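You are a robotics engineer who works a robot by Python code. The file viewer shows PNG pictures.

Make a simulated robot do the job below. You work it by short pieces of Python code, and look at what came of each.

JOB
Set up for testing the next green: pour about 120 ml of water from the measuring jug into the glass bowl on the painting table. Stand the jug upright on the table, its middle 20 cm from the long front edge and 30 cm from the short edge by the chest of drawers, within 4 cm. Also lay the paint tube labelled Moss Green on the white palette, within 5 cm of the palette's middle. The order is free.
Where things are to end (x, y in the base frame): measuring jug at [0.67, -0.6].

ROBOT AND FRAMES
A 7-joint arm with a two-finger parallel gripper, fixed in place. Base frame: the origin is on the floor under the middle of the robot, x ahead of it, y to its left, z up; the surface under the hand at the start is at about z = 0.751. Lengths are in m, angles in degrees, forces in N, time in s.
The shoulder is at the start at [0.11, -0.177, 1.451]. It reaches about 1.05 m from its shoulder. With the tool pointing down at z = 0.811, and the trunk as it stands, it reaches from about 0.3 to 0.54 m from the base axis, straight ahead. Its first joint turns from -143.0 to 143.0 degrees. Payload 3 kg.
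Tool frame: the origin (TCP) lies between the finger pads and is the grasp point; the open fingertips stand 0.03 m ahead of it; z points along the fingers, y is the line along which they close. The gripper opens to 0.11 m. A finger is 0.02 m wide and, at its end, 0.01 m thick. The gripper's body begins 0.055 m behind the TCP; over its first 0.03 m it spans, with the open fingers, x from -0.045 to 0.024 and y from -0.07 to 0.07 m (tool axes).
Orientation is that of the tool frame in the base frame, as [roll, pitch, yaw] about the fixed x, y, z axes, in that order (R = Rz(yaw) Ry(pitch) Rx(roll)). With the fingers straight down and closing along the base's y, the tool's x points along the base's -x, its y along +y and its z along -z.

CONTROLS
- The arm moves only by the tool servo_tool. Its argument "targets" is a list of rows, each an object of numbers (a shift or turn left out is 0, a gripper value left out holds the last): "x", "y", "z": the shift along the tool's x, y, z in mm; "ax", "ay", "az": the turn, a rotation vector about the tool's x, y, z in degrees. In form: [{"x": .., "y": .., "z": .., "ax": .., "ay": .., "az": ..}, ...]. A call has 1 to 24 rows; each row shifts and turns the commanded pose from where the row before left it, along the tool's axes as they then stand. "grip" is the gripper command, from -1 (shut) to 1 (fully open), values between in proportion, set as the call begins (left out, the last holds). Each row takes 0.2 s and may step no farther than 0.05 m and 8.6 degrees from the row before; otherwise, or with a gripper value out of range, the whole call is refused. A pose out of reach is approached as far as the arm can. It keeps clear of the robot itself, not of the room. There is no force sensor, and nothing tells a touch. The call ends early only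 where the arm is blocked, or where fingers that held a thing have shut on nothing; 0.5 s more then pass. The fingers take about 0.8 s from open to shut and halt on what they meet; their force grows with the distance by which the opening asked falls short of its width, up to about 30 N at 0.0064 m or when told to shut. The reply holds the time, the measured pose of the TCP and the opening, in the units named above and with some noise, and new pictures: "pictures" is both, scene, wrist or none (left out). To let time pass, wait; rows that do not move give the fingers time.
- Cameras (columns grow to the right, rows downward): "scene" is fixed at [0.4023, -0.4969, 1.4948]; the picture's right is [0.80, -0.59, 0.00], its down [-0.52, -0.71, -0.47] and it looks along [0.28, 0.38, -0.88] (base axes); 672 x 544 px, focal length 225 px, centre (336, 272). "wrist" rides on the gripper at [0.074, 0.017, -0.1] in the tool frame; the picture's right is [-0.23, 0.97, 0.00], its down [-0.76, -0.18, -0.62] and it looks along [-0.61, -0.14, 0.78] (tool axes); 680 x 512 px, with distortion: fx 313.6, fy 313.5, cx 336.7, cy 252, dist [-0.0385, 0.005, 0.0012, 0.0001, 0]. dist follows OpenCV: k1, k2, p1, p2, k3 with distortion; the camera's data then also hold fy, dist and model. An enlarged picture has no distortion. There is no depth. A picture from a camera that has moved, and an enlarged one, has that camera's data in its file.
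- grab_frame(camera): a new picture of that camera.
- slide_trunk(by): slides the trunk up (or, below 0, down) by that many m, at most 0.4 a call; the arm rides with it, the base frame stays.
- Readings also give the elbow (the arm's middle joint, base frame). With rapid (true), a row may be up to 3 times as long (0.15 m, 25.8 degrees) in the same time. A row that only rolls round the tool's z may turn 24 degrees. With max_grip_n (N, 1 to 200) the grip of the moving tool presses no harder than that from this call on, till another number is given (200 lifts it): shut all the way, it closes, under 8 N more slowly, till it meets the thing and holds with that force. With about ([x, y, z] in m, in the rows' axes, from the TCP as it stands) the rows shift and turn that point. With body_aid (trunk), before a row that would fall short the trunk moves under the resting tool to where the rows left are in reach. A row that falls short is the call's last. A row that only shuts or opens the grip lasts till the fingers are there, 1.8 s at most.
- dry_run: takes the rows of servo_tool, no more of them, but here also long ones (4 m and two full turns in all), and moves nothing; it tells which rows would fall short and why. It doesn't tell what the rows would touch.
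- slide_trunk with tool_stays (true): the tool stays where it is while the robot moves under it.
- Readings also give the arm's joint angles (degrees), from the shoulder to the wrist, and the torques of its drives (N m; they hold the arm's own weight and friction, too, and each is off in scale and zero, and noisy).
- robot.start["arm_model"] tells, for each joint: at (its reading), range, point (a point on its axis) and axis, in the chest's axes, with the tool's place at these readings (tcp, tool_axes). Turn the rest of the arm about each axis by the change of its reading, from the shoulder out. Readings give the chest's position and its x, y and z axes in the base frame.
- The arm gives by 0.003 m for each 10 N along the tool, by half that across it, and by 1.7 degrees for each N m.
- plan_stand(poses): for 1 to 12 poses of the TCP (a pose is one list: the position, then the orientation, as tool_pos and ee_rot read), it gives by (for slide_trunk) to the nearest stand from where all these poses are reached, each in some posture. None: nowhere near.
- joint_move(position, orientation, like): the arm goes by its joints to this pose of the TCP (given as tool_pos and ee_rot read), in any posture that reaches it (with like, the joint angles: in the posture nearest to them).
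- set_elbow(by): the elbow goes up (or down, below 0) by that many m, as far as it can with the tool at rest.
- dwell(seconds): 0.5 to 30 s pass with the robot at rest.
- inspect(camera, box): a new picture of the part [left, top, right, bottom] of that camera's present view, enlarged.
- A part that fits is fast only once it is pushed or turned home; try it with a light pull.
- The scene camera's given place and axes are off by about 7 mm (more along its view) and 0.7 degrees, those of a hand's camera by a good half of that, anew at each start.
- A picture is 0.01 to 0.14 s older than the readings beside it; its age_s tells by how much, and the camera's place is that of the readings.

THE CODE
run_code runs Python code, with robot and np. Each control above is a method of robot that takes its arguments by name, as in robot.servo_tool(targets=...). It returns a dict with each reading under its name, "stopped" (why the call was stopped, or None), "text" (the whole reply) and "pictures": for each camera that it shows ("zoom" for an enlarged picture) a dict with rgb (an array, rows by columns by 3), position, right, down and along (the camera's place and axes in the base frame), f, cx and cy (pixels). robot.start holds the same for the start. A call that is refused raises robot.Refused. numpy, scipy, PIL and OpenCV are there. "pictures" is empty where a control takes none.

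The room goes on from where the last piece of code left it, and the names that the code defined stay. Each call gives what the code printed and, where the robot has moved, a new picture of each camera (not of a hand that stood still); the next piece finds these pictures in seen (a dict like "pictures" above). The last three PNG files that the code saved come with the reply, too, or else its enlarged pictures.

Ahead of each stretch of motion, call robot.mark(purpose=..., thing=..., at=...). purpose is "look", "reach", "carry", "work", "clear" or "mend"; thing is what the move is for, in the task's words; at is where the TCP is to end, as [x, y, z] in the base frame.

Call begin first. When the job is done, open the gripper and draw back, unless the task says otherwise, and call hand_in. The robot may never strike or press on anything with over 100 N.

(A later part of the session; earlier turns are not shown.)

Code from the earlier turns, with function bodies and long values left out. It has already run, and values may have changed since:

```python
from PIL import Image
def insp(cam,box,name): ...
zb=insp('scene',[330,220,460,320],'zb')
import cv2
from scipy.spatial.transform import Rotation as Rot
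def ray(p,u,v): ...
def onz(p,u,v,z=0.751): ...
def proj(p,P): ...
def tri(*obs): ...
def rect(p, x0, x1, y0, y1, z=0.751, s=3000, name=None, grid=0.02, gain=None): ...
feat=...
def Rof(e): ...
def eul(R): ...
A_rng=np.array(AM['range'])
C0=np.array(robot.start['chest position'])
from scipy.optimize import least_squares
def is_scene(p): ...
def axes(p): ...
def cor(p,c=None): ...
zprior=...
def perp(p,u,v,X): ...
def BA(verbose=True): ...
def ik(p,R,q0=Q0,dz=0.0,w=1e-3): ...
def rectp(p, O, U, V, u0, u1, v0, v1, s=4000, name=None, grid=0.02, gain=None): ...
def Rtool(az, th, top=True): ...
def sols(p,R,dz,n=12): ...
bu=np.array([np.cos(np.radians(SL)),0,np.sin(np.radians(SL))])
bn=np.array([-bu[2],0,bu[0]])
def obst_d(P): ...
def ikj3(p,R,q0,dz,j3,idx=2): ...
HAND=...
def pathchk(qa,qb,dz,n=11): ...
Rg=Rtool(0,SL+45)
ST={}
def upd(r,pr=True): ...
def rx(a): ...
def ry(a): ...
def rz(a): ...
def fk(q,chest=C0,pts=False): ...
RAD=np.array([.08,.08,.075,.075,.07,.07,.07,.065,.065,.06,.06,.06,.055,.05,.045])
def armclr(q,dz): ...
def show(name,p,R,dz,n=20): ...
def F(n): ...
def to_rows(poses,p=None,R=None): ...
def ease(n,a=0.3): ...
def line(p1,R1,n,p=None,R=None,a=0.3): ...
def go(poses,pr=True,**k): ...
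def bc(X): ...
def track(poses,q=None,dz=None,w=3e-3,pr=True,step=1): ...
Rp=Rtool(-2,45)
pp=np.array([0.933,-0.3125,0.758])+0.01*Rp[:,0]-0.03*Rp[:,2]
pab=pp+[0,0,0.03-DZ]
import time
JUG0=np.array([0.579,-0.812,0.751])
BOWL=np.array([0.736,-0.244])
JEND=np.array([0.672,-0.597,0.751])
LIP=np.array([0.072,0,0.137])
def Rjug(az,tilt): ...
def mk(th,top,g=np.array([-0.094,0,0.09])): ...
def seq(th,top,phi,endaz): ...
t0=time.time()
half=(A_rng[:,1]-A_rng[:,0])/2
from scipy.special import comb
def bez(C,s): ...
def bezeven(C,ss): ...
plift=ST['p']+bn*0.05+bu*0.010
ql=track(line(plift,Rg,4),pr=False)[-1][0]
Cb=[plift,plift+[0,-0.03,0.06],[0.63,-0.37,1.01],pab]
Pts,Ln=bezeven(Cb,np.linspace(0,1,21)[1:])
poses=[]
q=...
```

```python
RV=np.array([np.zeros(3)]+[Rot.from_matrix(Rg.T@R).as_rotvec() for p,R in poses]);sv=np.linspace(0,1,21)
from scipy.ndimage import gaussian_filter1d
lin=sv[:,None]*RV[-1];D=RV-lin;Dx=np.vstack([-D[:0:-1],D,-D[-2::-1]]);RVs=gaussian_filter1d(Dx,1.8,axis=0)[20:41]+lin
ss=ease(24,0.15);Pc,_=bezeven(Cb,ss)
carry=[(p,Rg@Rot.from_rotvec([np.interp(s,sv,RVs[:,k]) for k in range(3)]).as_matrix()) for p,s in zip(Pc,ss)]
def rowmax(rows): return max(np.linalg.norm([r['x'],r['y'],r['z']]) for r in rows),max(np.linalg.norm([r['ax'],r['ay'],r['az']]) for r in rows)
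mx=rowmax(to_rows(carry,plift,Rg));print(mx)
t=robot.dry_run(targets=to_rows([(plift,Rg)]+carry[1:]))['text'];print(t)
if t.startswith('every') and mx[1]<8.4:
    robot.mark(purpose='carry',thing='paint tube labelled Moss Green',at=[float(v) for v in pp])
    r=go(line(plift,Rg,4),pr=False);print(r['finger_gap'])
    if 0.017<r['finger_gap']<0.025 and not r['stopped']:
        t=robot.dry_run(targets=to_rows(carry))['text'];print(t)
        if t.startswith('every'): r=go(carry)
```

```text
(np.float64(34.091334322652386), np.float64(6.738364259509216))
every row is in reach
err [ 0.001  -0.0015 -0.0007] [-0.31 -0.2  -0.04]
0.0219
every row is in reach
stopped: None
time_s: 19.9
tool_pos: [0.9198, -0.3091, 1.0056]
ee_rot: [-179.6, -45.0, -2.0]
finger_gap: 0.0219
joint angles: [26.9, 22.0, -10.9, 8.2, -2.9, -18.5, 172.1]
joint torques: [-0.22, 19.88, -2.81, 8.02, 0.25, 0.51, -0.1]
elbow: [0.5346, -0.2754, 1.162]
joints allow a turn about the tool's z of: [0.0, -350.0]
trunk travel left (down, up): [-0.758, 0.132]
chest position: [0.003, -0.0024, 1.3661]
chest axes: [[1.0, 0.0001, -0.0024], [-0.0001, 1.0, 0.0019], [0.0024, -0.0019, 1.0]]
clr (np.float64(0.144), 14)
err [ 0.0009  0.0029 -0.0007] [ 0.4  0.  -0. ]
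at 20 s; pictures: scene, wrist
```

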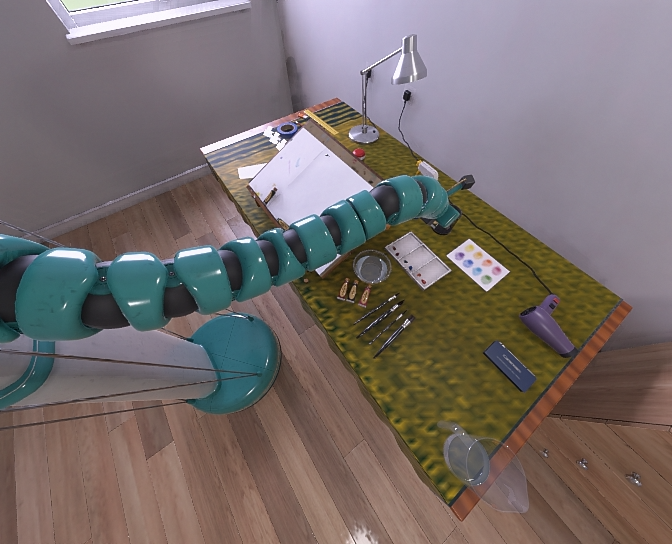

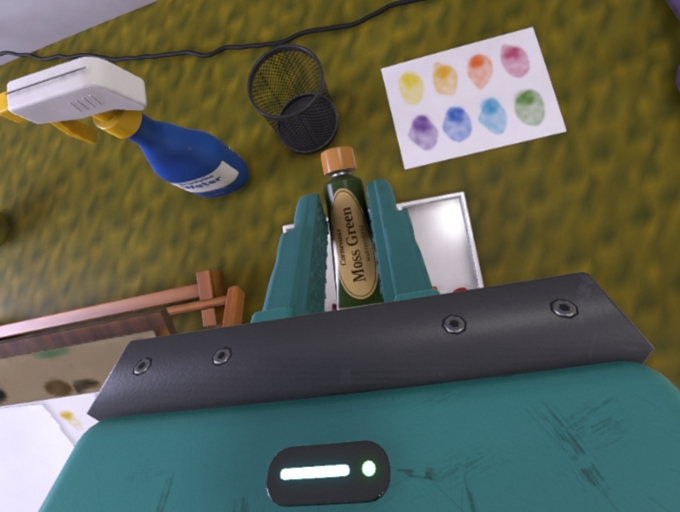

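```python
W2=seen['wrist']
z4=insp('wrist',[370,15,580,240],'z4')
z4s=insp('scene',[400,225,515,300],'z4s')
J=fk(ST['q'],C0+[0,0,-0.22],True)[2];print(np.c_[J,obst_d(J)-RAD].round(3))
if (obst_d(J)-RAD).min()>0.03:
    r=upd(robot.slide_trunk(by=-0.19))
    z5=insp('wrist',[220,60,520,300],'z5')
```

```text
z4 (513, 680, 3) {'position': array([ 0.899 , -0.3248,  1.1285]), 'right': array([-0.1904, -0.9677, -0.1654]), 'down': array([-0.9733,  0.2081, -0.0971]), 'along': array([ 0.1285,  0.1425, -0.9815]), 'f': 681.4, 'cx': 27.6, 'cy': 539.2, 'age_s': 0.114}
z4s (544, 672, 3) {'position': array([ 0.4023, -0.4969,  1.4948]), 'right': array([ 0.8049, -0.5934,  0.    ]), 'down': array([-0.524 , -0.7107, -0.4694]), 'along': array([ 0.2786,  0.3778, -0.883 ]), 'f': 1315.9, 'cx': -374.0, 'cy': 327.5, 'age_s': 0.113}
[[ 0.11  -0.178  1.232  0.503]
 [ 0.11  -0.178  1.146  0.449]
 [ 0.131 -0.189  1.086  0.401]
 [ 0.172 -0.209  1.039  0.34 ]
 [ 0.225 -0.236  1.013  0.289]
 [ 0.283 -0.251  0.987  0.231]
 [ 0.343 -0.255  0.962  0.176]
 [ 0.406 -0.26   0.946  0.14 ]
 [ 0.47  -0.267  0.939  0.102]
 [ 0.535 -0.275  0.942  0.088]
 [ 0.598 -0.284  0.953  0.081]
 [ 0.656 -0.293  0.964  0.077]
 [ 0.72  -0.3    0.954  0.068]
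 [ 0.778 -0.304  0.925  0.065]
 [ 0.821 -0.306  0.883  0.041]]
stopped: None
time_s: 22.8
tool_pos: [0.9198, -0.3112, 0.8164]
ee_rot: [-179.6, -44.9, -2.0]
finger_gap: 0.0219
joint angles: [26.9, 22.1, -10.8, 8.0, -2.7, -18.4, 172.0]
joint torques: [-1.04, 20.42, -2.87, 5.84, 0.28, 0.82, -0.11]
elbow: [0.5327, -0.2732, 0.9744]
trunk travel left (down, up): [-0.568, 0.322]
chest position: [0.0022, -0.0023, 1.1775]
chest axes: [[1.0, 0.0001, -0.0024], [-0.0001, 1.0, 0.0019], [0.0024, -0.0019, 1.0]]
clr (np.float64(0.069), 14)
z5 (513, 680, 3) {'position': array([ 0.8985, -0.3276,  0.9386]), 'right': array([-0.19  , -0.9676, -0.1662]), 'down': array([-0.9736,  0.2075, -0.095 ]), 'along': array([ 0.1264,  0.1438, -0.9815]), 'f': 653.3, 'cx': 267.7, 'cy': 412.0, 'age_s': 0.116}
at 23 s; pictures: scene, wrist, z4.png, z4s.png, z5.png
```

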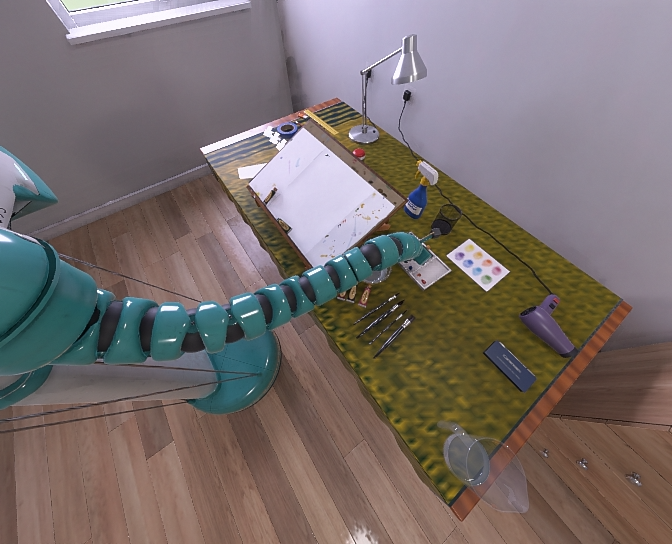

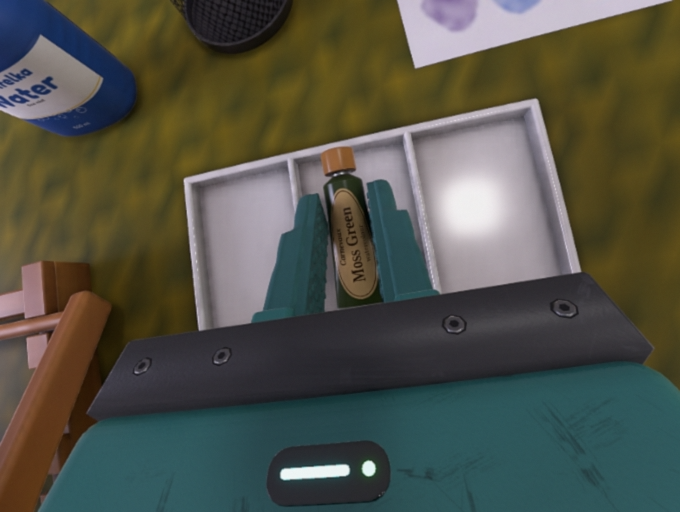

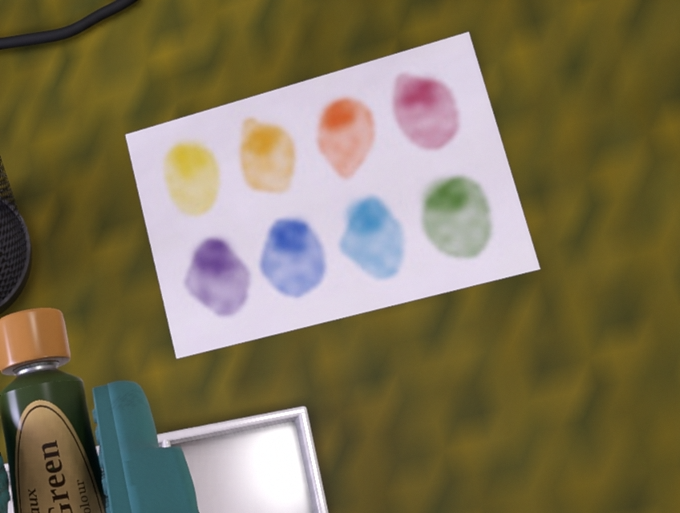

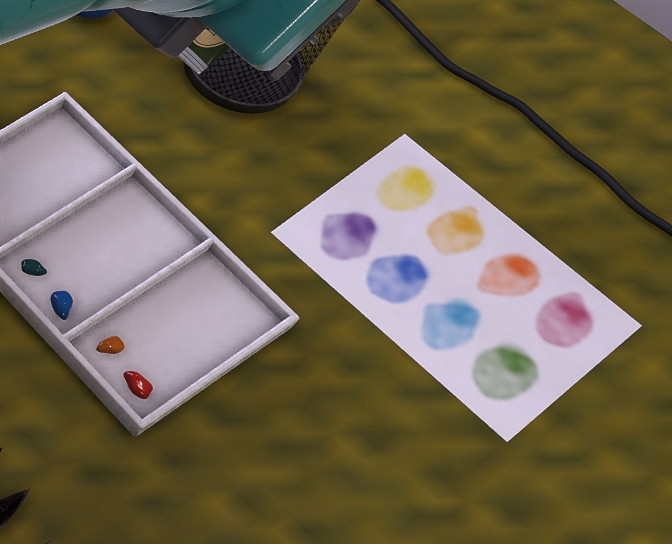

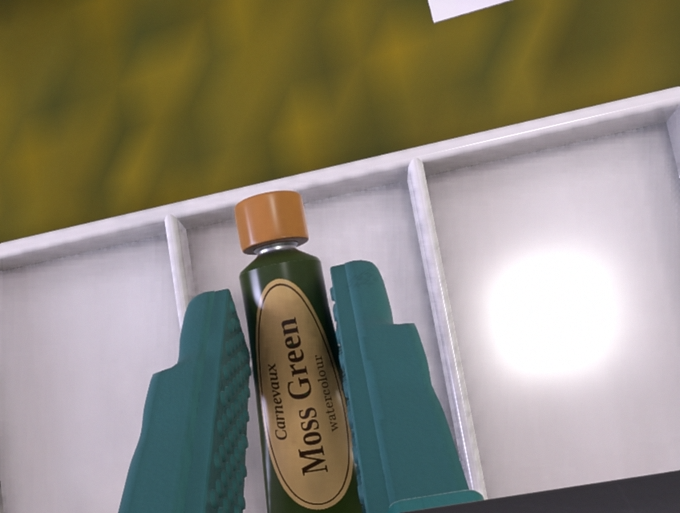

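```python
W3=seen['wrist']
feat['pa1']=[(z4,176,358),(z4s,271,232),(z5,433.5,22.5)]
feat['pa2']=[(z4,125,134),(z4s,405,134)]
feat['pa3']=[(z4,469,32),(z4s,642,326)]
feat['pa4']=[(z4,540,269),(z4s,507,442)]
for k in ('pa1','pa2','pa3','pa4'): zprior[k]=(0.7515,0.001)
feat['palFR']=[(z4,306,406),(z4s,299,318),(W3,537.5,98.5)]
feat['palFL']=[(z4s,65,92),(W3,183.5,178)]
feat['divL']=[(z5,170,216),(z4s,134,167)]
feat['divR']=[(z5,416,160),(z4s,211,242)]
del feat['palc']
CAL=BA()
print('floor corner',tri((cor(W3),523,117),(cor(z4),297,421)), tri((cor(W3),199,187),(cor(z4s),63,108)))
print('floor div',tri((cor(z5),187,229),(cor(z4s),131,179)), tri((cor(z5),426,172),(cor(z4s),207,255)))
print('corner of finger',ST['p']+ST['R']@[-.01,0,.03])
rect(cor(zb),0.82,1.0,-0.44,-0.18,s=3000,name='rb',z=0.756)
```

```text
cost 18.59824708688504 scene [-0.0038 -0.0006 -0.0111] [ 0.2058 -0.3359 -0.441 ] wrist [-0.0051  0.0001 -0.0032] [-0.5644 -0.1354  0.0626]
moss_cap [0.6212 0.1893 0.8613] [0.0002 0.0002 0.0001]
sea_cap [0.6214 0.233  0.8609] [0.0001 0.0002 0.0001]
moss_lab_bot [0.565  0.1905 0.8242] [0.0004 0.0003 0.0003]
moss_crimpL [0.5578 0.2038 0.8185] [0. 0.]
moss_crimpR [0.5581 0.1755 0.8184] [0.0002 0.0002]
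spot1 [0.5704 0.2817 0.8223] [0.0003 0.0002 0.0003]
spot2 [0.6329 0.2687 0.8515] [0.0005 0.0007 0.0006]
capTable [ 0.5198 -0.1382  0.7588] [0.0003 0.0003]
brushtip [ 0.7618 -0.4057  0.7577] [0.0011 0.0011]
red [ 0.8707 -0.3939  0.7531] [0.0001 0.0001]
blk [0.8425 0.1806 0.9504] [0.0003 0.0003]
greyspot [ 0.7209 -0.1501  0.8924] [0.0006 0.0006]
yel [ 0.6288 -0.1582  0.8494] [0.0001 0.0001]
rose [ 0.635  -0.345   0.7476] [0.0002 0.0002]
pine [0.5607 0.1193 0.8344] [0.0002 0.0002]
purple [0.7222 0.3484 0.8929] [0.0006 0.0003 0.0004]
pencil [1.0342 0.7721 0.7509] [0.0011 0.0011]
ledgeF [ 0.5381 -0.1436  0.8306] [0.0003 0.0003]
ledgeB [ 0.5493 -0.1433  0.836 ] [0.0002 0.0002]
paperC [ 0.5588 -0.1748  0.8176] [0.0001 0.0001]
moss_lab_top [0.6041 0.1888 0.8621] [0.0004 0.0006 0.0006]
pa1 [ 1.0284 -0.3664  0.7502] [0.0006 0.0005 0.001 ]
pa2 [ 1.1686 -0.3665  0.7501] [0.0001 0.0001]
pa3 [ 1.1675 -0.5562  0.751 ] [0. 0.]
pa4 [ 1.0281 -0.556   0.7507] [0. 0.]
palFR [ 0.9814 -0.4233  0.7643] [0.0006 0.0002 0.0006]
palFL [ 0.9905 -0.2045  0.7627] [0.0005 0.0005]
divL [ 0.9841 -0.278   0.7617] [0.0003 0.0003]
divR [ 0.9808 -0.3505  0.7625] [0.0003 0.0003]
[-0.0002  0.0001 -0.0002]
[0.0002 0.0001 0.0001]
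[-0.0001 -0.0009 -0.0003]
[ 0.0005 -0.0011 -0.    ]
[ 0.0002 -0.0001 -0.0001]
[ 0.0006 -0.0001  0.0001]
[ 0.0001 -0.0001 -0.0001]
[0.0001 0.0001 0.0002]
[array([ 0.4785, -0.8942,  0.749 ]), array([ 1.3926, -0.8941,  0.749 ]), array([1.3943, 0.8728, 0.749 ])]
floor corner (array([ 0.9784, -0.421 ,  0.7494]), [np.float64(7.860783679188791e-05), np.float64(7.860783679169114e-05)]) (array([ 0.9839, -0.2116,  0.7571]), [np.float64(0.00033153757003168214), np.float64(0.0003315375700317015)])
floor div (array([ 0.9837, -0.2803,  0.7506]), [np.float64(5.256518370806279e-05), np.float64(5.2565183707935456e-05)]) (array([ 0.9814, -0.3539,  0.75  ]), [np.float64(0.001058380071971648), np.float64(0.0010583800719716117)])
corner of finger [ 0.9339 -0.3115  0.7881]
at 23 s; pictures: rb.png
```

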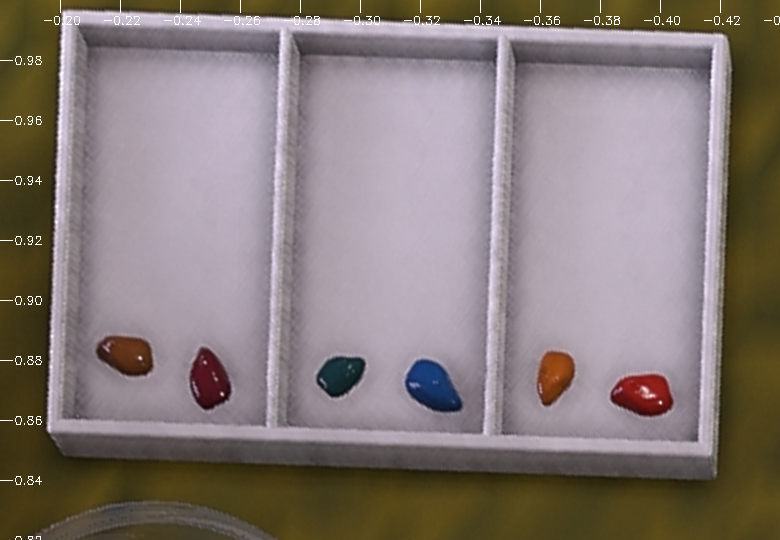

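```python
pp=np.array([0.938,-0.3125,0.7562])+0.01*Rp[:,0]-0.03*Rp[:,2]
L=line(pp,Rp,6);t=robot.dry_run(targets=to_rows(L))['text'];print(t);track(L)
if t.startswith('every'):
    r=go(L)
    z6=insp('wrist',[250,90,430,270],'z6')
    z6s=insp('scene',[380,215,460,295],'z6s')
```

```text
every row is in reach
[ 0.92  -0.311  0.814] [ 26.  23. -10.   7.  -1. -18. 172.] 0.0 0.0 arm 0.068 hand 0.035
[ 0.921 -0.311  0.808] [ 26.  23. -10.   7.  -1. -17. 172.] 0.0 0.0 arm 0.063 hand 0.028
[ 0.922 -0.312  0.8  ] [ 25.  23.  -9.   6.  -1. -16. 172.] 0.0 0.0 arm 0.056 hand 0.021
[ 0.923 -0.312  0.793] [ 24.  23.  -9.   5.   0. -16. 171.] 0.0 0.0 arm 0.05 hand 0.014
[ 0.924 -0.312  0.787] [ 23.  23.  -8.   5.   1. -15. 171.] 0.0 0.0 arm 0.044 hand 0.007
[ 0.924 -0.312  0.784] [ 23.  23.  -8.   5.   1. -15. 171.] 0.0 0.0 arm 0.043 hand 0.005
stopped: None
time_s: 24.3
tool_pos: [0.9211, -0.3124, 0.7849]
ee_rot: [-179.9, -45.3, -2.3]
finger_gap: 0.0219
joint angles: [25.9, 22.5, -9.9, 5.9, -2.0, -15.7, 172.3]
joint torques: [-1.44, 13.8, -2.91, 5.23, 0.29, -0.69, 0.01]
elbow: [0.54, -0.2765, 0.9687]
joints allow a turn about the tool's z of: [0.0, -350.0]
trunk travel left (down, up): [-0.568, 0.322]
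chest position: [0.0019, -0.0022, 1.1775]
chest axes: [[1.0, 0.0, -0.0021], [0.0, 1.0, 0.0018], [0.0021, -0.0018, 1.0]]
clr (np.float64(0.043), 14)
err [-0.0028 -0.0004  0.0004] [-0.11  0.3   0.21]
z6 (513, 680, 3) {'position': array([ 0.9002, -0.3272,  0.9081]), 'right': array([-0.1984, -0.9665, -0.1631]), 'down': array([-0.971 ,  0.2164, -0.1015]), 'along': array([ 0.1334,  0.1383, -0.9814]), 'f': 881.4, 'cx': 330.5, 'cy': 462.5, 'age_s': 0.096}
z6s (544, 672, 3) {'position': array([ 0.4023, -0.4969,  1.4948]), 'right': array([ 0.8049, -0.5934,  0.    ]), 'down': array([-0.524 , -0.7107, -0.4694]), 'along': array([ 0.2786,  0.3778, -0.883 ]), 'f': 1531.3, 'cx': -235.2, 'cy': 387.6, 'age_s': 0.096}
at 24 s; pictures: scene, wrist, z6.png, z6s.png
```

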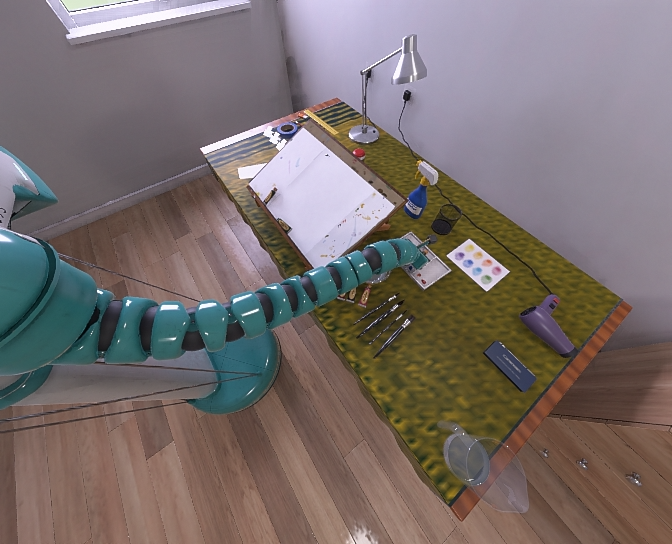

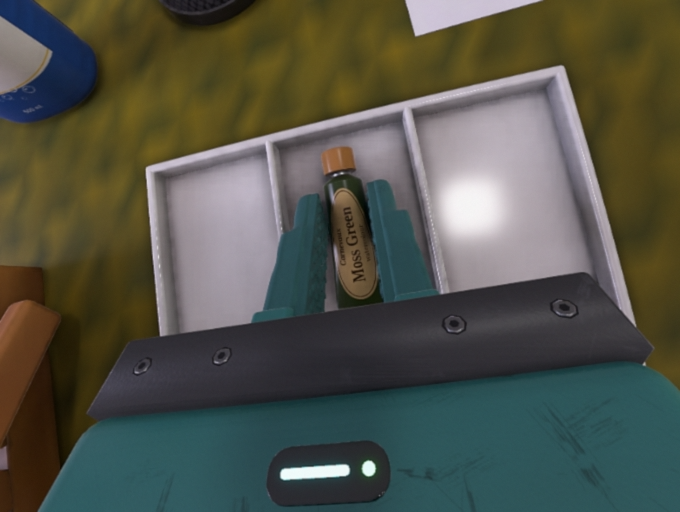

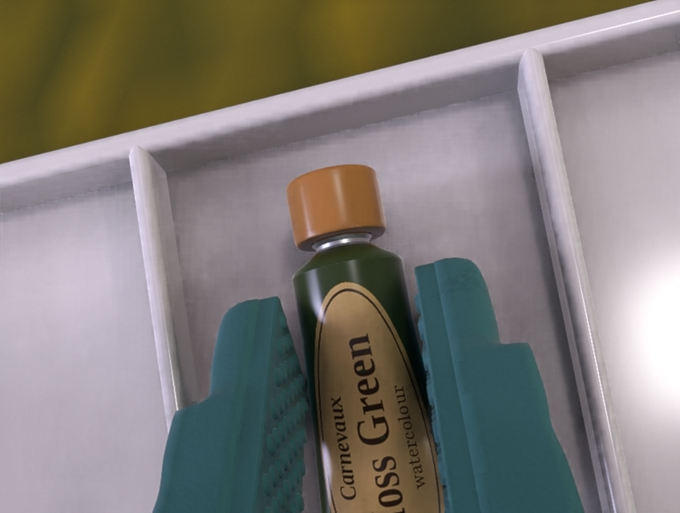

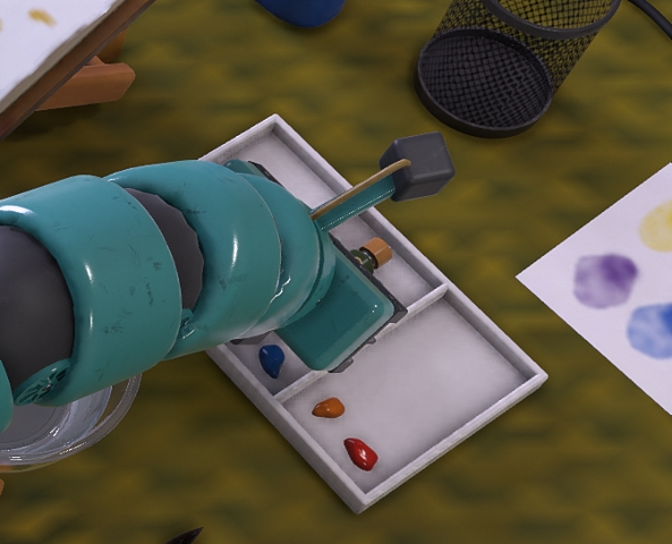

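```python
JUG0=np.array([0.581,-0.813,0.751]);BOWL=np.array([0.739,-0.245])
def seq(th,phi,phi0,endaz):
    f=mk(th,False);h=np.array([np.cos(np.radians(phi)),np.sin(np.radians(phi)),0])
    P=[f(JUG0+[0,.07,.05],Rjug(-90,0)),f(JUG0,Rjug(-90,0)),f(JUG0+[0,0,.05],Rjug(-90,0))]
    def pour(t):
        lipz=np.interp(t,[0,30,60,80],[0.94,0.91,0.86,0.835]);back=np.interp(t,[0,30,60,80],[0.11,0.06,0.02,0.015])
        lip=np.array([*BOWL,lipz])-h*back;Rj=Rjug(np.interp(t,[0,50],[phi0,phi]),t);return lip-Rj@LIP,Rj
    o1=pour(0)[0]
    for s in np.linspace(0,1,7)[1:]: P.append(f(JUG0+[0,0,.05]+(o1-JUG0-[0,0,.05])*s,Rjug(-90+(phi0+90)*s,0)))
    for t in (20,40,60,72,84,60,30,0): P.append(f(*pour(t)))
    for s in np.linspace(0,1,3)[1:]: P.append(f(o1+(JEND-o1)*s,Rjug(phi0+(endaz-phi0)*s,0)))
    return P
for th in (30,40):
    for phi in (65,80,95):
      for dz in (0,-0.06,-0.12):
        o=track(seq(th,phi,45,30),np.array([20,22,15,8,-30,-25,50.]),dz,pr=False)
        Q=np.array([a[0] for a in o]);E=np.array([a[1] for a in o])
        print(th,phi,dz,'err',E.max().round(3),E.argmax(),'grasp',Q[1].round(0),'pour',Q[13].round(0),'end',Q[-1].round(0))
```

```text
30 65 0 err 0.004 13 grasp [ 32.  21.   5.   4. -20. -20.  56.] pour [ -3.  27.  -2.   0. -47. -37. -62.] end [ 53.  24.   2.   0.  32. -24. -96.]
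30 65 -0.06 err 0.015 15 grasp [ 25.  20.  11.   9. -11. -25.  49.] pour [-17.  28.   7.   2. -49. -38. -72.] end [ 35.  23.  14.   4.  40. -30. -93.]
30 65 -0.12 err 0.021 9 grasp [ 23.  20.  13.  12.  -8. -29.  46.] pour [-23.  29.  11.   2. -52. -38. -78.] end [ 29.  23.  19.   7.  44. -33. -88.]
30 80 0 err 0.004 18 grasp [ 32.  21.   5.   4. -20. -20.  56.] pour [-22.  22.   9.   6. -47. -35. -84.] end [ 54.  24.   1.   0.  32. -24. -96.]
30 80 -0.06 err 0.0 18 grasp [ 25.  20.  11.   9. -11. -25.  49.] pour [-31.  24.  16.   6. -45. -35. -91.] end [ 35.  23.  14.   4.  40. -30. -93.]
30 80 -0.12 err 0.003 9 grasp [ 23.  20.  13.  12.  -8. -29.  46.] pour [-36.  26.  19.   6. -48. -35. -96.] end [ 27.  23.  20.   6.  44. -33. -89.]
30 95 0 err 0.004 18 grasp [ 32.  21.   5.   4. -20. -20.  56.] pour [ -17.   18.    6.   13.  -48.  -34. -101.] end [ 54.  24.   1.   0.  32. -24. -96.]
30 95 -0.06 err 0.0 18 grasp [ 25.  20.  11.   9. -11. -25.  49.] pour [ -29.   19.   16.   13.  -39.  -35. -106.] end [ 41.  22.  11.   6.  39. -30. -89.]
30 95 -0.12 err 0.0 9 grasp [ 23.  20.  13.  12.  -8. -29.  46.] pour [ -39.   21.   23.   11.  -37.  -35. -110.] end [ 32.  22.  17.   8.  44. -33. -86.]
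40 65 0 err 0.009 18 grasp [ 26.  19.   8.   6. -26. -19.  63.] pour [-19.  25.  10.   4. -37. -36. -73.] end [  57.   23.    2.   -0.   43.  -25. -104.]
40 65 -0.06 err 0.011 15 grasp [ 21.  17.  12.  11. -18. -24.  55.] pour [-26.  27.  15.   4. -39. -37. -80.] end [ 41.  23.  12.   3.  49. -29. -99.]
40 65 -0.12 err 0.022 15 grasp [ 20.  17.  13.  14. -15. -28.  50.] pour [-29.  29.  17.   4. -44. -38. -84.] end [ 32.  22.  19.   6.  54. -33. -93.]
40 80 0 err 0.009 18 grasp [ 26.  19.   8.   6. -26. -19.  63.] pour [-22.  21.  12.   9. -35. -36. -90.] end [  57.   23.    2.   -0.   43.  -24. -104.]
40 80 -0.06 err 0.0 18 grasp [ 21.  17.  12.  11. -18. -24.  55.] pour [-32.  23.  19.   8. -34. -36. -95.] end [ 41.  23.  12.   3.  49. -29. -99.]
40 80 -0.12 err 0.003 9 grasp [ 20.  17.  13.  14. -15. -28.  50.] pour [-36.  26.  22.   7. -39. -36. -99.] end [ 31.  23.  20.   5.  54. -32. -94.]
40 95 0 err 0.009 18 grasp [ 26.  19.   8.   6. -26. -19.  63.] pour [ -14.   18.    7.   14.  -38.  -36. -105.] end [  57.   23.    2.   -0.   43.  -24. -104.]
40 95 -0.06 err 0.0 18 grasp [ 21.  17.  12.  11. -18. -24.  55.] pour [ -23.   20.   14.   14.  -32.  -37. -110.] end [ 48.  22.   8.   5.  47. -30. -94.]
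40 95 -0.12 err 0.0 9 grasp [ 20.  17.  13.  14. -15. -28.  50.] pour [ -36.   22.   23.   12.  -28.  -36. -114.] end [ 37.  21.  16.   7.  54. -33. -89.]
at 24 s; pictures: none, as the robot has not moved
```

```python
robot.mark(purpose='clear',thing='paint tube labelled Moss Green',at=[float(v) for v in ST['p']+[0,0,0.12]])
r=upd(robot.servo_tool(targets=[{'x':0}],grip=-0.4,max_grip_n=200),False);print(r['finger_gap'],r['tool_pos'])
if r['finger_gap']>0.03:
    r=upd(robot.slide_trunk(by=0.12))
    z7=insp('scene',[340,215,460,300],'z7')
```

```text
0.0327 [0.9203, -0.3117, 0.7841]
stopped: None
time_s: 27.1
tool_pos: [0.9205, -0.313, 0.9028]
ee_rot: [-179.8, -45.2, -2.4]
finger_gap: 0.0332
joint angles: [25.2, 22.5, -9.4, 5.9, -1.4, -15.7, 172.1]
joint torques: [-0.6, 20.9, -2.84, 4.57, 0.11, 0.93, -0.06]
elbow: [0.5376, -0.2769, 1.0853]
trunk travel left (down, up): [-0.688, 0.202]
chest position: [0.0029, -0.0036, 1.2969]
chest axes: [[1.0, 0.0, -0.0025], [0.0, 1.0, 0.0019], [0.0025, -0.0019, 1.0]]
clr (np.float64(0.084), 14)
z7 (544, 672, 3) {'position': array([ 0.4023, -0.4969,  1.4948]), 'right': array([ 0.8049, -0.5934,  0.    ]), 'down': array([-0.524 , -0.7107, -0.4694]), 'along': array([ 0.2786,  0.3778, -0.883 ]), 'f': 1261.1, 'cx': -22.4, 'cy': 353.2, 'age_s': 0.118}
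at 27 s; pictures: scene, wrist, z7.png
```

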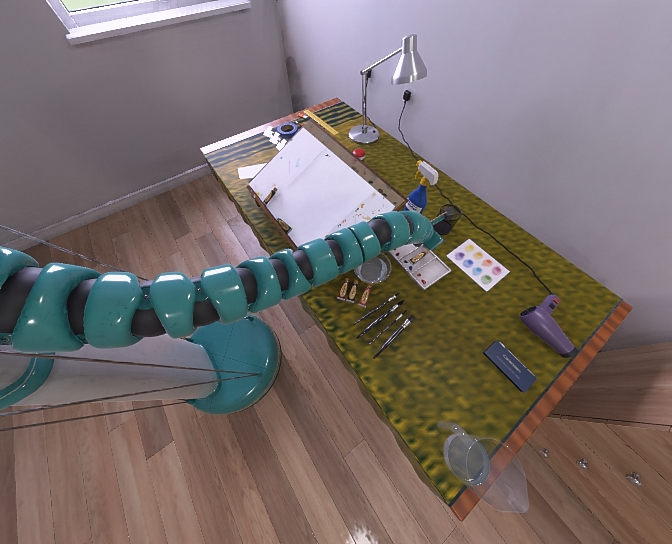

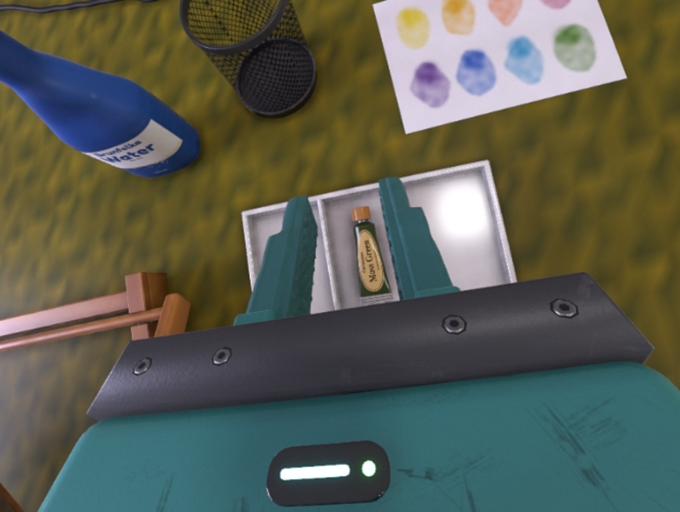

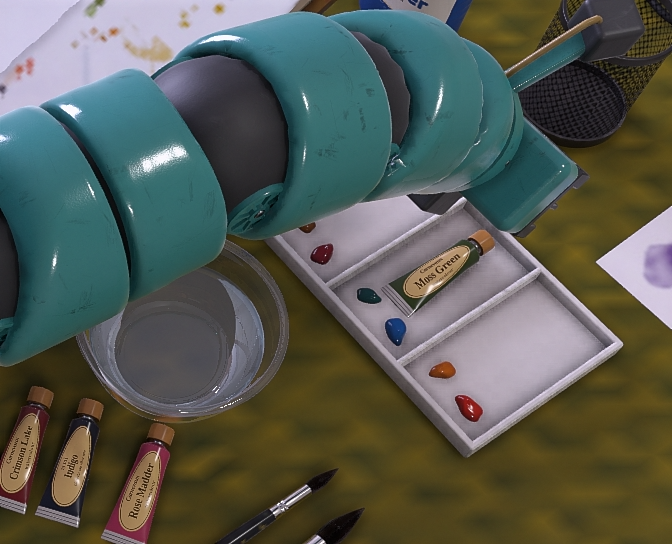

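```python
def avg(cam,box,n=6,name=None):
    ps=[robot.inspect(camera=cam,box=box)['pictures']['zoom'] for i in range(n)]
    p=dict(ps[0]);p['rgb']=np.mean([a['rgb'] for a in ps],0).round().astype(np.uint8)
    for k in ('position','right','down','along'): p[k]=np.mean([a[k] for a in ps],0)
    if name: Image.fromarray(p['rgb']).save(name+'.png')
    return p
J0a=avg('scene',[430,415,535,520]);J0b=avg('scene',[436,420,510,490])
rect(cor(J0a),0.52,0.70,-0.98,-0.72,s=4500,name='rj',gain=(30,2),grid=0.02)
rect(cor(J0b),0.52,0.66,-0.89,-0.75,s=7000,name='rj2',gain=(40,2.4),grid=0.02)
print(cor(J0a)['position'])
```

```text
[ 0.3965 -0.4985  1.5049]
at 27 s; pictures: rj.png, rj2.png
```

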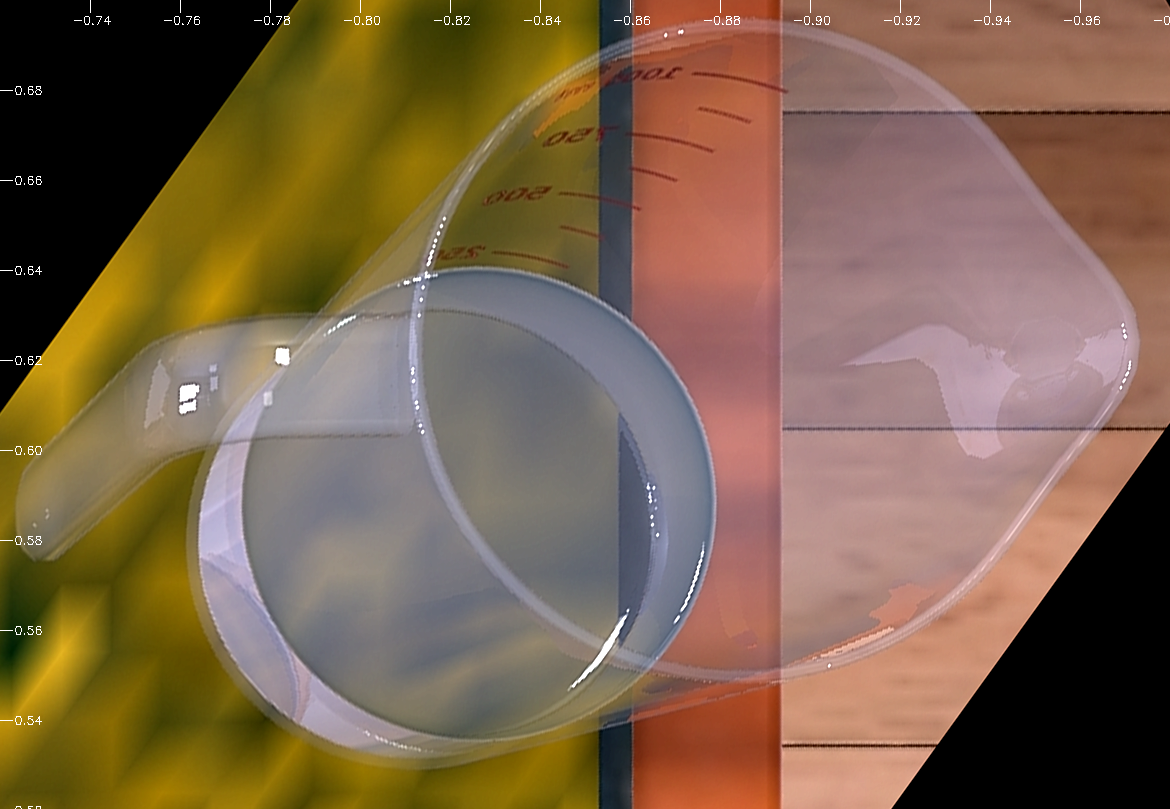

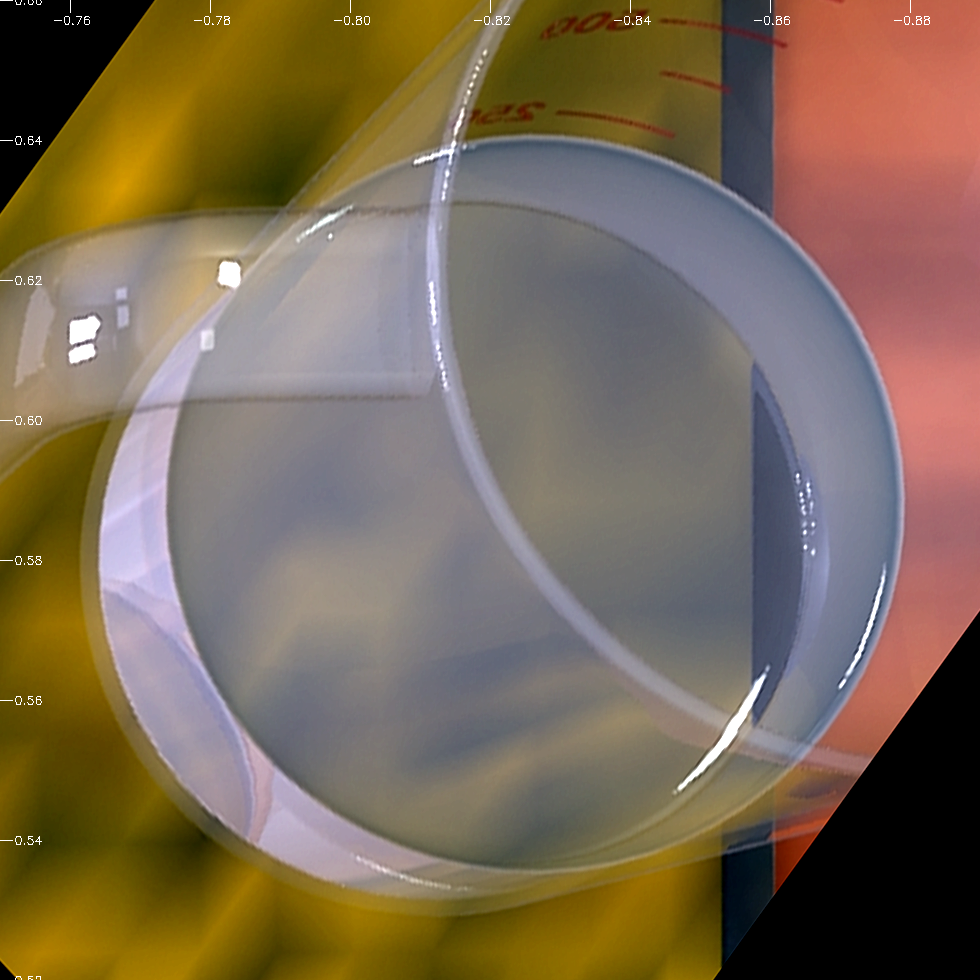

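```python
JUG0=np.array([0.580,-0.812,0.751]);TH=35
gj,Rj=mk(TH,False)(JUG0,Rjug(-90,0))
pj=gj-0.085*Rj[:,2]
L=line(pj,Rj,18,a=0.2);print(rowmax(to_rows(L)));o=track(L,step=3)
t=robot.dry_run(targets=to_rows(L+[(gj,Rj)]))['text'];print(t)
if t.startswith('every') and max(a[1] for a in o)<0.003 and rowmax(to_rows(L))[1]<8.5:
    robot.mark(purpose='reach',thing='measuring jug',at=[float(v) for v in gj])
    r=go(L,grip=0.1)
```

```text
(np.float64(34.121200631093906), np.float64(8.034257724859364))
[ 0.917 -0.316  0.903] [ 25.  23.  -9.   6.  -0. -16. 170.] 0.0 0.0 arm 0.089 hand 0.055
[ 0.868 -0.368  0.904] [ 34.  22. -12.   9.  -3. -22. 152.] 0.0 0.0 arm 0.148 hand 0.098
[ 0.797 -0.442  0.906] [ 42.  21. -14.  11. -10. -28. 128.] 0.0 0.0 arm 0.208 hand 0.098
[ 0.727 -0.516  0.907] [ 47.  20. -16.  12. -21. -32. 102.] 0.0 0.0 arm 0.24 hand 0.108
[ 0.656 -0.59   0.909] [ 51.  19. -17.  14. -37. -33.  74.] 0.0 0.0 arm 0.238 hand 0.114
[ 0.593 -0.656  0.91 ] [ 53.  16. -17.  16. -49. -32.  48.] 0.0 0.0 arm 0.228 hand 0.126
[ 0.58  -0.669  0.911] [ 54.  16. -17.  17. -51. -31.  43.] 0.0 0.0 arm 0.225 hand 0.129
every row is in reach
stopped: None
time_s: 31.0
tool_pos: [0.5818, -0.6673, 0.9129]
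ee_rot: [179.8, 35.1, 90.1]
finger_gap: 0.0607
joint angles: [29.4, 15.7, 4.6, 19.2, -22.2, -33.8, 46.1]
joint torques: [-0.05, 17.63, 1.35, 4.14, -0.7, 0.41, -0.02]
elbow: [0.4243, -0.3973, 1.0318]
joints allow a turn about the tool's z of: [130.0, -220.0]
trunk travel left (down, up): [-0.688, 0.202]
chest position: [0.0028, -0.0022, 1.2966]
chest axes: [[1.0, -0.0001, -0.0017], [0.0001, 1.0, 0.0025], [0.0017, -0.0025, 1.0]]
clr (np.float64(0.218), 8)
err [0.0018 0.0019 0.0023] [-0.26 -0.1  -0.08]
at 31 s; pictures: scene, wrist
```

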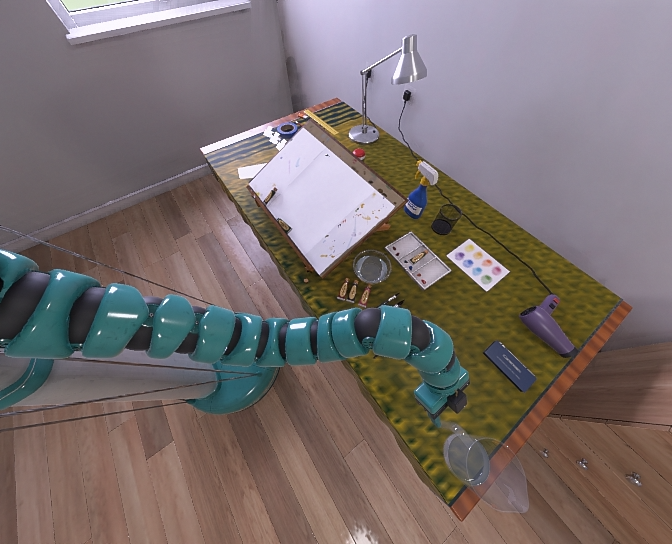

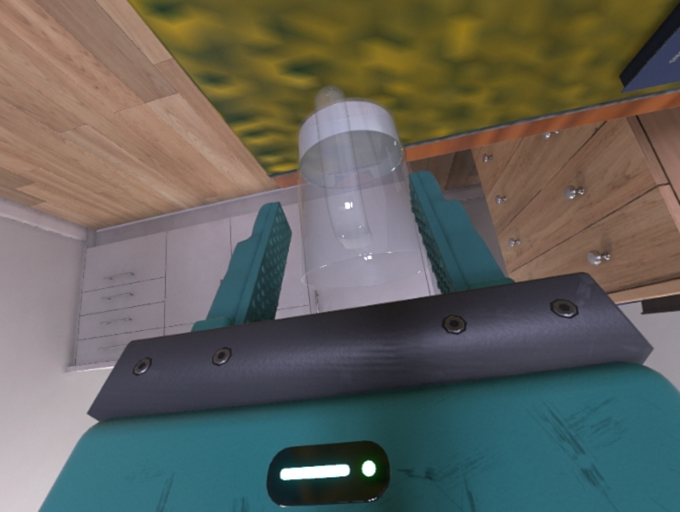

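```python
W4=seen['wrist'];r4=ST['r']
J1w=avg('wrist',[240,75,480,315]);J1w2=avg('wrist',[285,80,420,200])
def enh(im,lo=None,hi=None):
    im=im.astype(float);b=cv2.GaussianBlur(im,(0,0),12);return np.clip(b+(im-b)*2.5,0,255).astype(np.uint8)
def save(p,name,s=1.5,curves=(),e=True):
    im=enh(p['rgb']) if e else p['rgb'].copy()
    im=cv2.resize(im,None,fx=s,fy=s,interpolation=cv2.INTER_CUBIC)
    for P,c in curves:
        for u,v in (proj(cor(p),P)+.5)*s-.5:
            if abs(u)<5000 and abs(v)<5000: cv2.circle(im,(int(round(u*16)),int(round(v*16))),18,c,-1,cv2.LINE_AA,4)
    Image.fromarray(im).save(name+'.png')
save(J1w,'a');save(J1w2,'b')
J1s=avg('scene',[400,360,500,460]);save(J1s,'c',1.2,e=False)
```

```text
at 31 s; pictures: a.png, b.png, c.png
```

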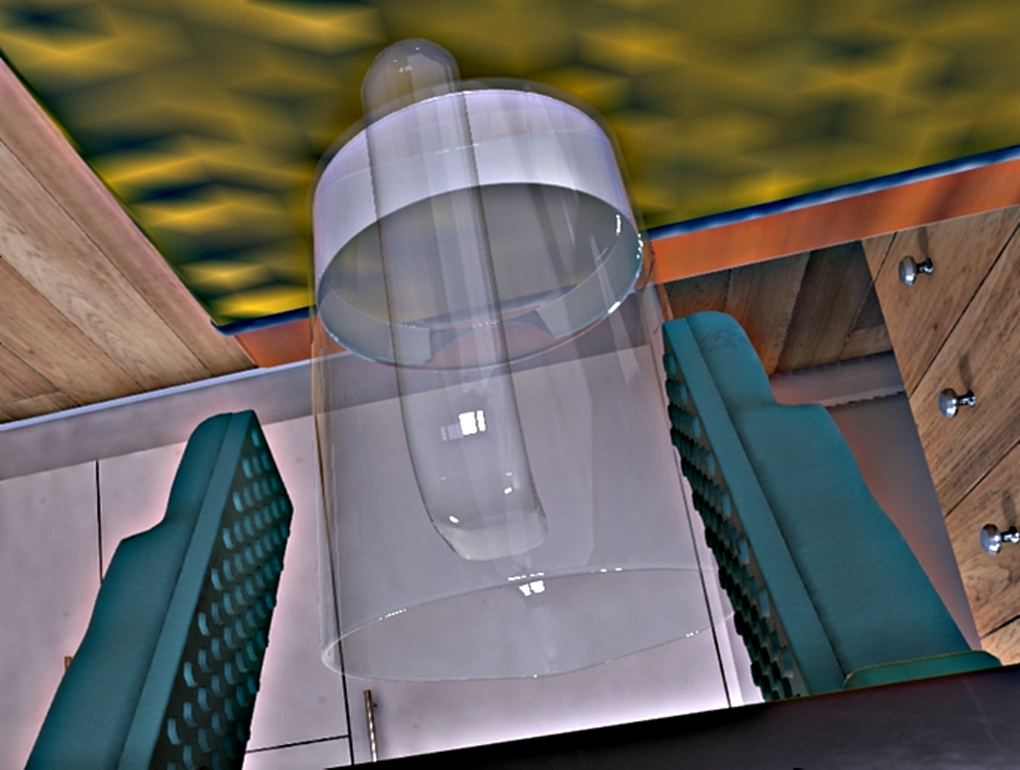

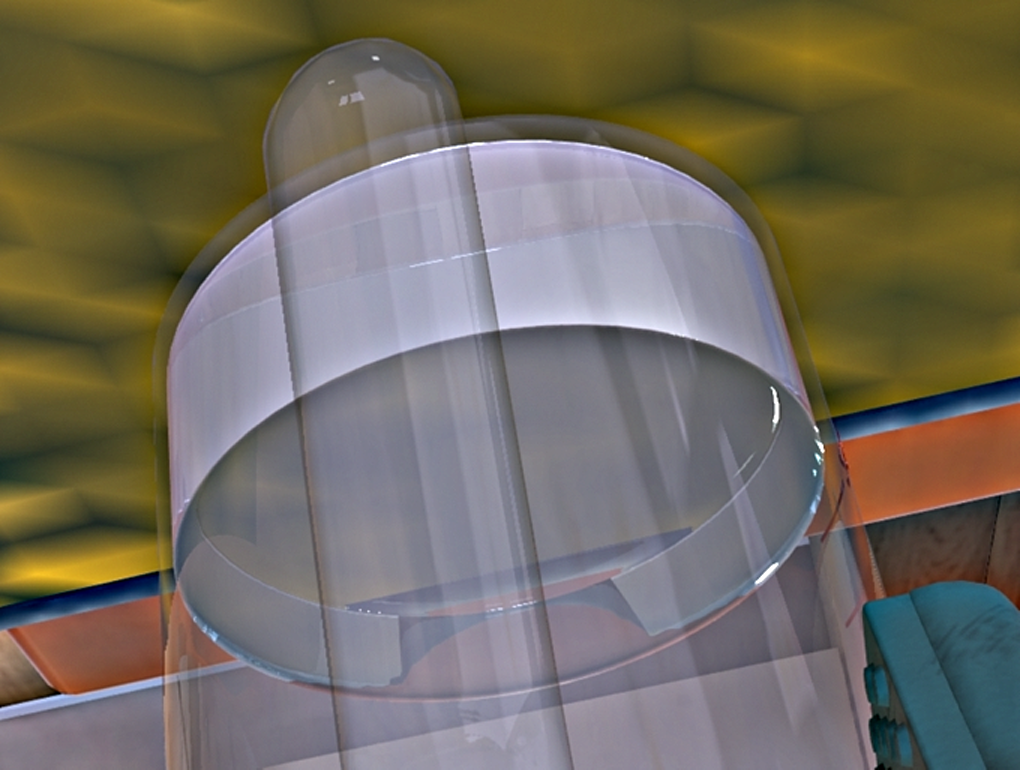

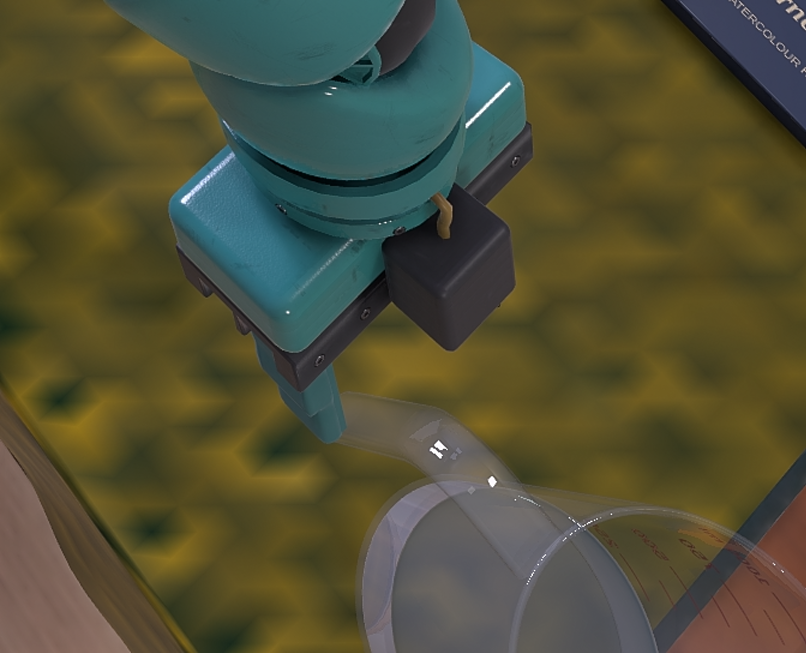

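```python
SC=cor(J0a)['position']
def rr(px,x1,y1,s): 
    out=[]
    for c,r_ in px:
        d=np.array([x1-r_/s,y1-c/s,0.751])-SC;out.append((SC,d/np.linalg.norm(d)))
    return out
def rw(p,px,s=1.5): return [ray(cor(p),(u+.5)/s-.5,(v+.5)/s-.5) for u,v in px]
obs={
'wt':(rr([(167,503),(904,503),(535,135),(535,871),(246,731),(773,221),(195,362),(833,720)],.66,-.75,7000),
      rw(J1w2,[(174,560),(200,482),(297,400),(400,353),(498,329),(600,324),(695,339),(770,375),(823,455),(810,530),(765,580),(500,694),(400,697),(300,682),(215,640)])),
'wb':(rr([(99,552),(447,900),(246,843),(132,400),(440,201),(660,272)],.66,-.75,7000),
      rw(J1w2,[(183,320),(272,218),(400,160),(520,140),(650,160),(740,213),(205,535),(280,595),(380,615),(530,605),(690,535),(750,478),(778,410)])),
'ob':(rr([(81,555),(435,915),(180,812)],.66,-.75,7000),rw(J1w2,[(165,310),(268,195),(465,118),(600,120),(740,185)])),
'rim':(rr([(409,350),(742,20),(740,683),(480,555),(520,105),(900,60),(880,650)],.70,-.72,4500),rw(J1w,[(322,657),(400,613),(530,579),(620,569),(700,567),(400,680)])),
}
def cres(rays,c,z,r,off=np.zeros(3)):
    out=[]
    for o,d in rays:
        o=o+off;X=o+d*(z-o[2])/d[2];v=X[:2]-c;n=np.r_[v/np.linalg.norm(v),0];t=np.cross([0,0,1],n);m=np.cross(t,d);m/=np.linalg.norm(m)
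        out.append((np.linalg.norm(v)-r)*abs(m@n))
    return np.array(out)
def res(x):
    r=[x[10:13]/0.004*0.0003,[(x[6]-0.7515)/0.001*0.0003]]
    for i,k in enumerate(('wt','wb','ob','rim')):
        z,rad=x[2+2*i:4+2*i]
        r+= [cres(obs[k][0],x[:2],z,rad,x[10:13]),cres(obs[k][1],x[:2],z,rad)]
    return np.concatenate(r)
s=least_squares(res,[.58,-.812,.783,.05,.754,.049,.751,.051,.888,.059,0,0,0]);print(s.x,np.abs(s.fun).max(),s.fun.std())
x=s.x;h=x[2]-x[4];print('V',np.pi*h/3*(x[3]**2+x[5]**2+x[3]*x[5])*1e6)
JF=s.x.copy()
Jc=cor(J0a);Jc['position']=Jc['position']+JF[10:13]
def sray(c,r_): 
    return proj(cor(J0a),[0.70-r_/4500,-0.72-c/4500,0.751])[0]
print('handle tip',tri((Jc,*sray(38,522)),(cor(J1w2),375/1.5,55/1.5)))
print('handle root',tri((Jc,*sray(408,372)),(cor(J1w),508/1.5,548/1.5)))
print('spout tip',tri((Jc,*sray(1135,350)),(cor(J1w),540/1.5,676/1.5)))
for uv in [(264,150),(463,120),(343,765),(570,765)]:
    o,d=ray(cor(J1w2),uv[0]/1.5,uv[1]/1.5);print(o+d*(JF[1]+0.094-o[1])/d[1])
for uv in [(420,490),(533,490)]:
    o,d=ray(cor(J1w),uv[0]/1.5,uv[1]/1.5);print(o+d*(JF[1]+0.095-o[1])/d[1])
```

```text
[ 0.5803 -0.8074  0.7917  0.0493  0.7693  0.0518  0.7584  0.0491  0.8985  0.0591  0.0026  0.0019  0.0017] 0.004079312178689175 0.0013460279902182334
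V 179.1332850755293
handle tip (array([ 0.5796, -0.7172,  0.7849]), [np.float64(0.001010513677979472), np.float64(0.001010513677979385)])
handle root (array([ 0.5799, -0.752 ,  0.8895]), [np.float64(2.385576986667573e-05), np.float64(2.385576986666862e-05)])
spout tip (array([ 0.578 , -0.8775,  0.8987]), [np.float64(0.0030367478806180115), np.float64(0.003036747880617799)])
[ 0.5676 -0.7134  0.7976]
[ 0.5887 -0.7134  0.8002]
[ 0.567  -0.7134  0.8694]
[ 0.5882 -0.7134  0.8741]
[ 0.5684 -0.7124  0.8877]
[ 0.5887 -0.7124  0.8919]
at 31 s; pictures: none, as the robot has not moved
```

```python
obs['wb']=(obs['wb'][0][:4],obs['wb'][1][:6])
s=least_squares(res,[.58,-.812,.783,.05,.754,.049,.751,.051,.888,.059,0,0,0]);print(s.x,np.abs(s.fun).max(),s.fun.std())
x=s.x;h=x[2]-x[4];print('V',np.pi*h/3*(x[3]**2+x[5]**2+x[3]*x[5])*1e6);JF=x.copy()
def circ(c,z,r,n=60): a=np.linspace(0,2*np.pi,n,endpoint=False);return np.c_[c[0]+r*np.cos(a),c[1]+r*np.sin(a),np.full(n,z)]
cv_=[(circ(x[:2],x[2+2*i],x[3+2*i]),c) for i,c in enumerate([(255,0,0),(0,255,0),(0,0,255),(255,255,0)])]
save(J1w,'a',curves=cv_);save(J1w2,'b',curves=cv_)
Jc=cor(J0a);Jc['position']=Jc['position']+JF[10:13]
print('handle tip',tri((Jc,*sray(38,522)),(cor(J1w2),375/1.5,55/1.5)))
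print('handle root',tri((Jc,*sray(408,372)),(cor(J1w),508/1.5,548/1.5)))
print('spout tip',onz(Jc,*sray(1138,350),JF[8]))
```

```text
[ 0.58   -0.8156  0.7865  0.0503  0.7556  0.0489  0.7523  0.0502  0.8962  0.0598  0.     -0.0032  0.0038] 0.0007178473882529695 0.00025318861924806955
V 239.11932653201774
handle tip (array([ 0.5792, -0.7251,  0.7774]), [np.float64(0.0007820156798796092), np.float64(0.0007820156798798158)])
handle root (array([ 0.5791, -0.7591,  0.8872]), [np.float64(0.00044356542609585124), np.float64(0.00044356542609609974)])
spout tip [ 0.5799 -0.8871  0.8962]
at 31 s; pictures: a.png, b.png
```

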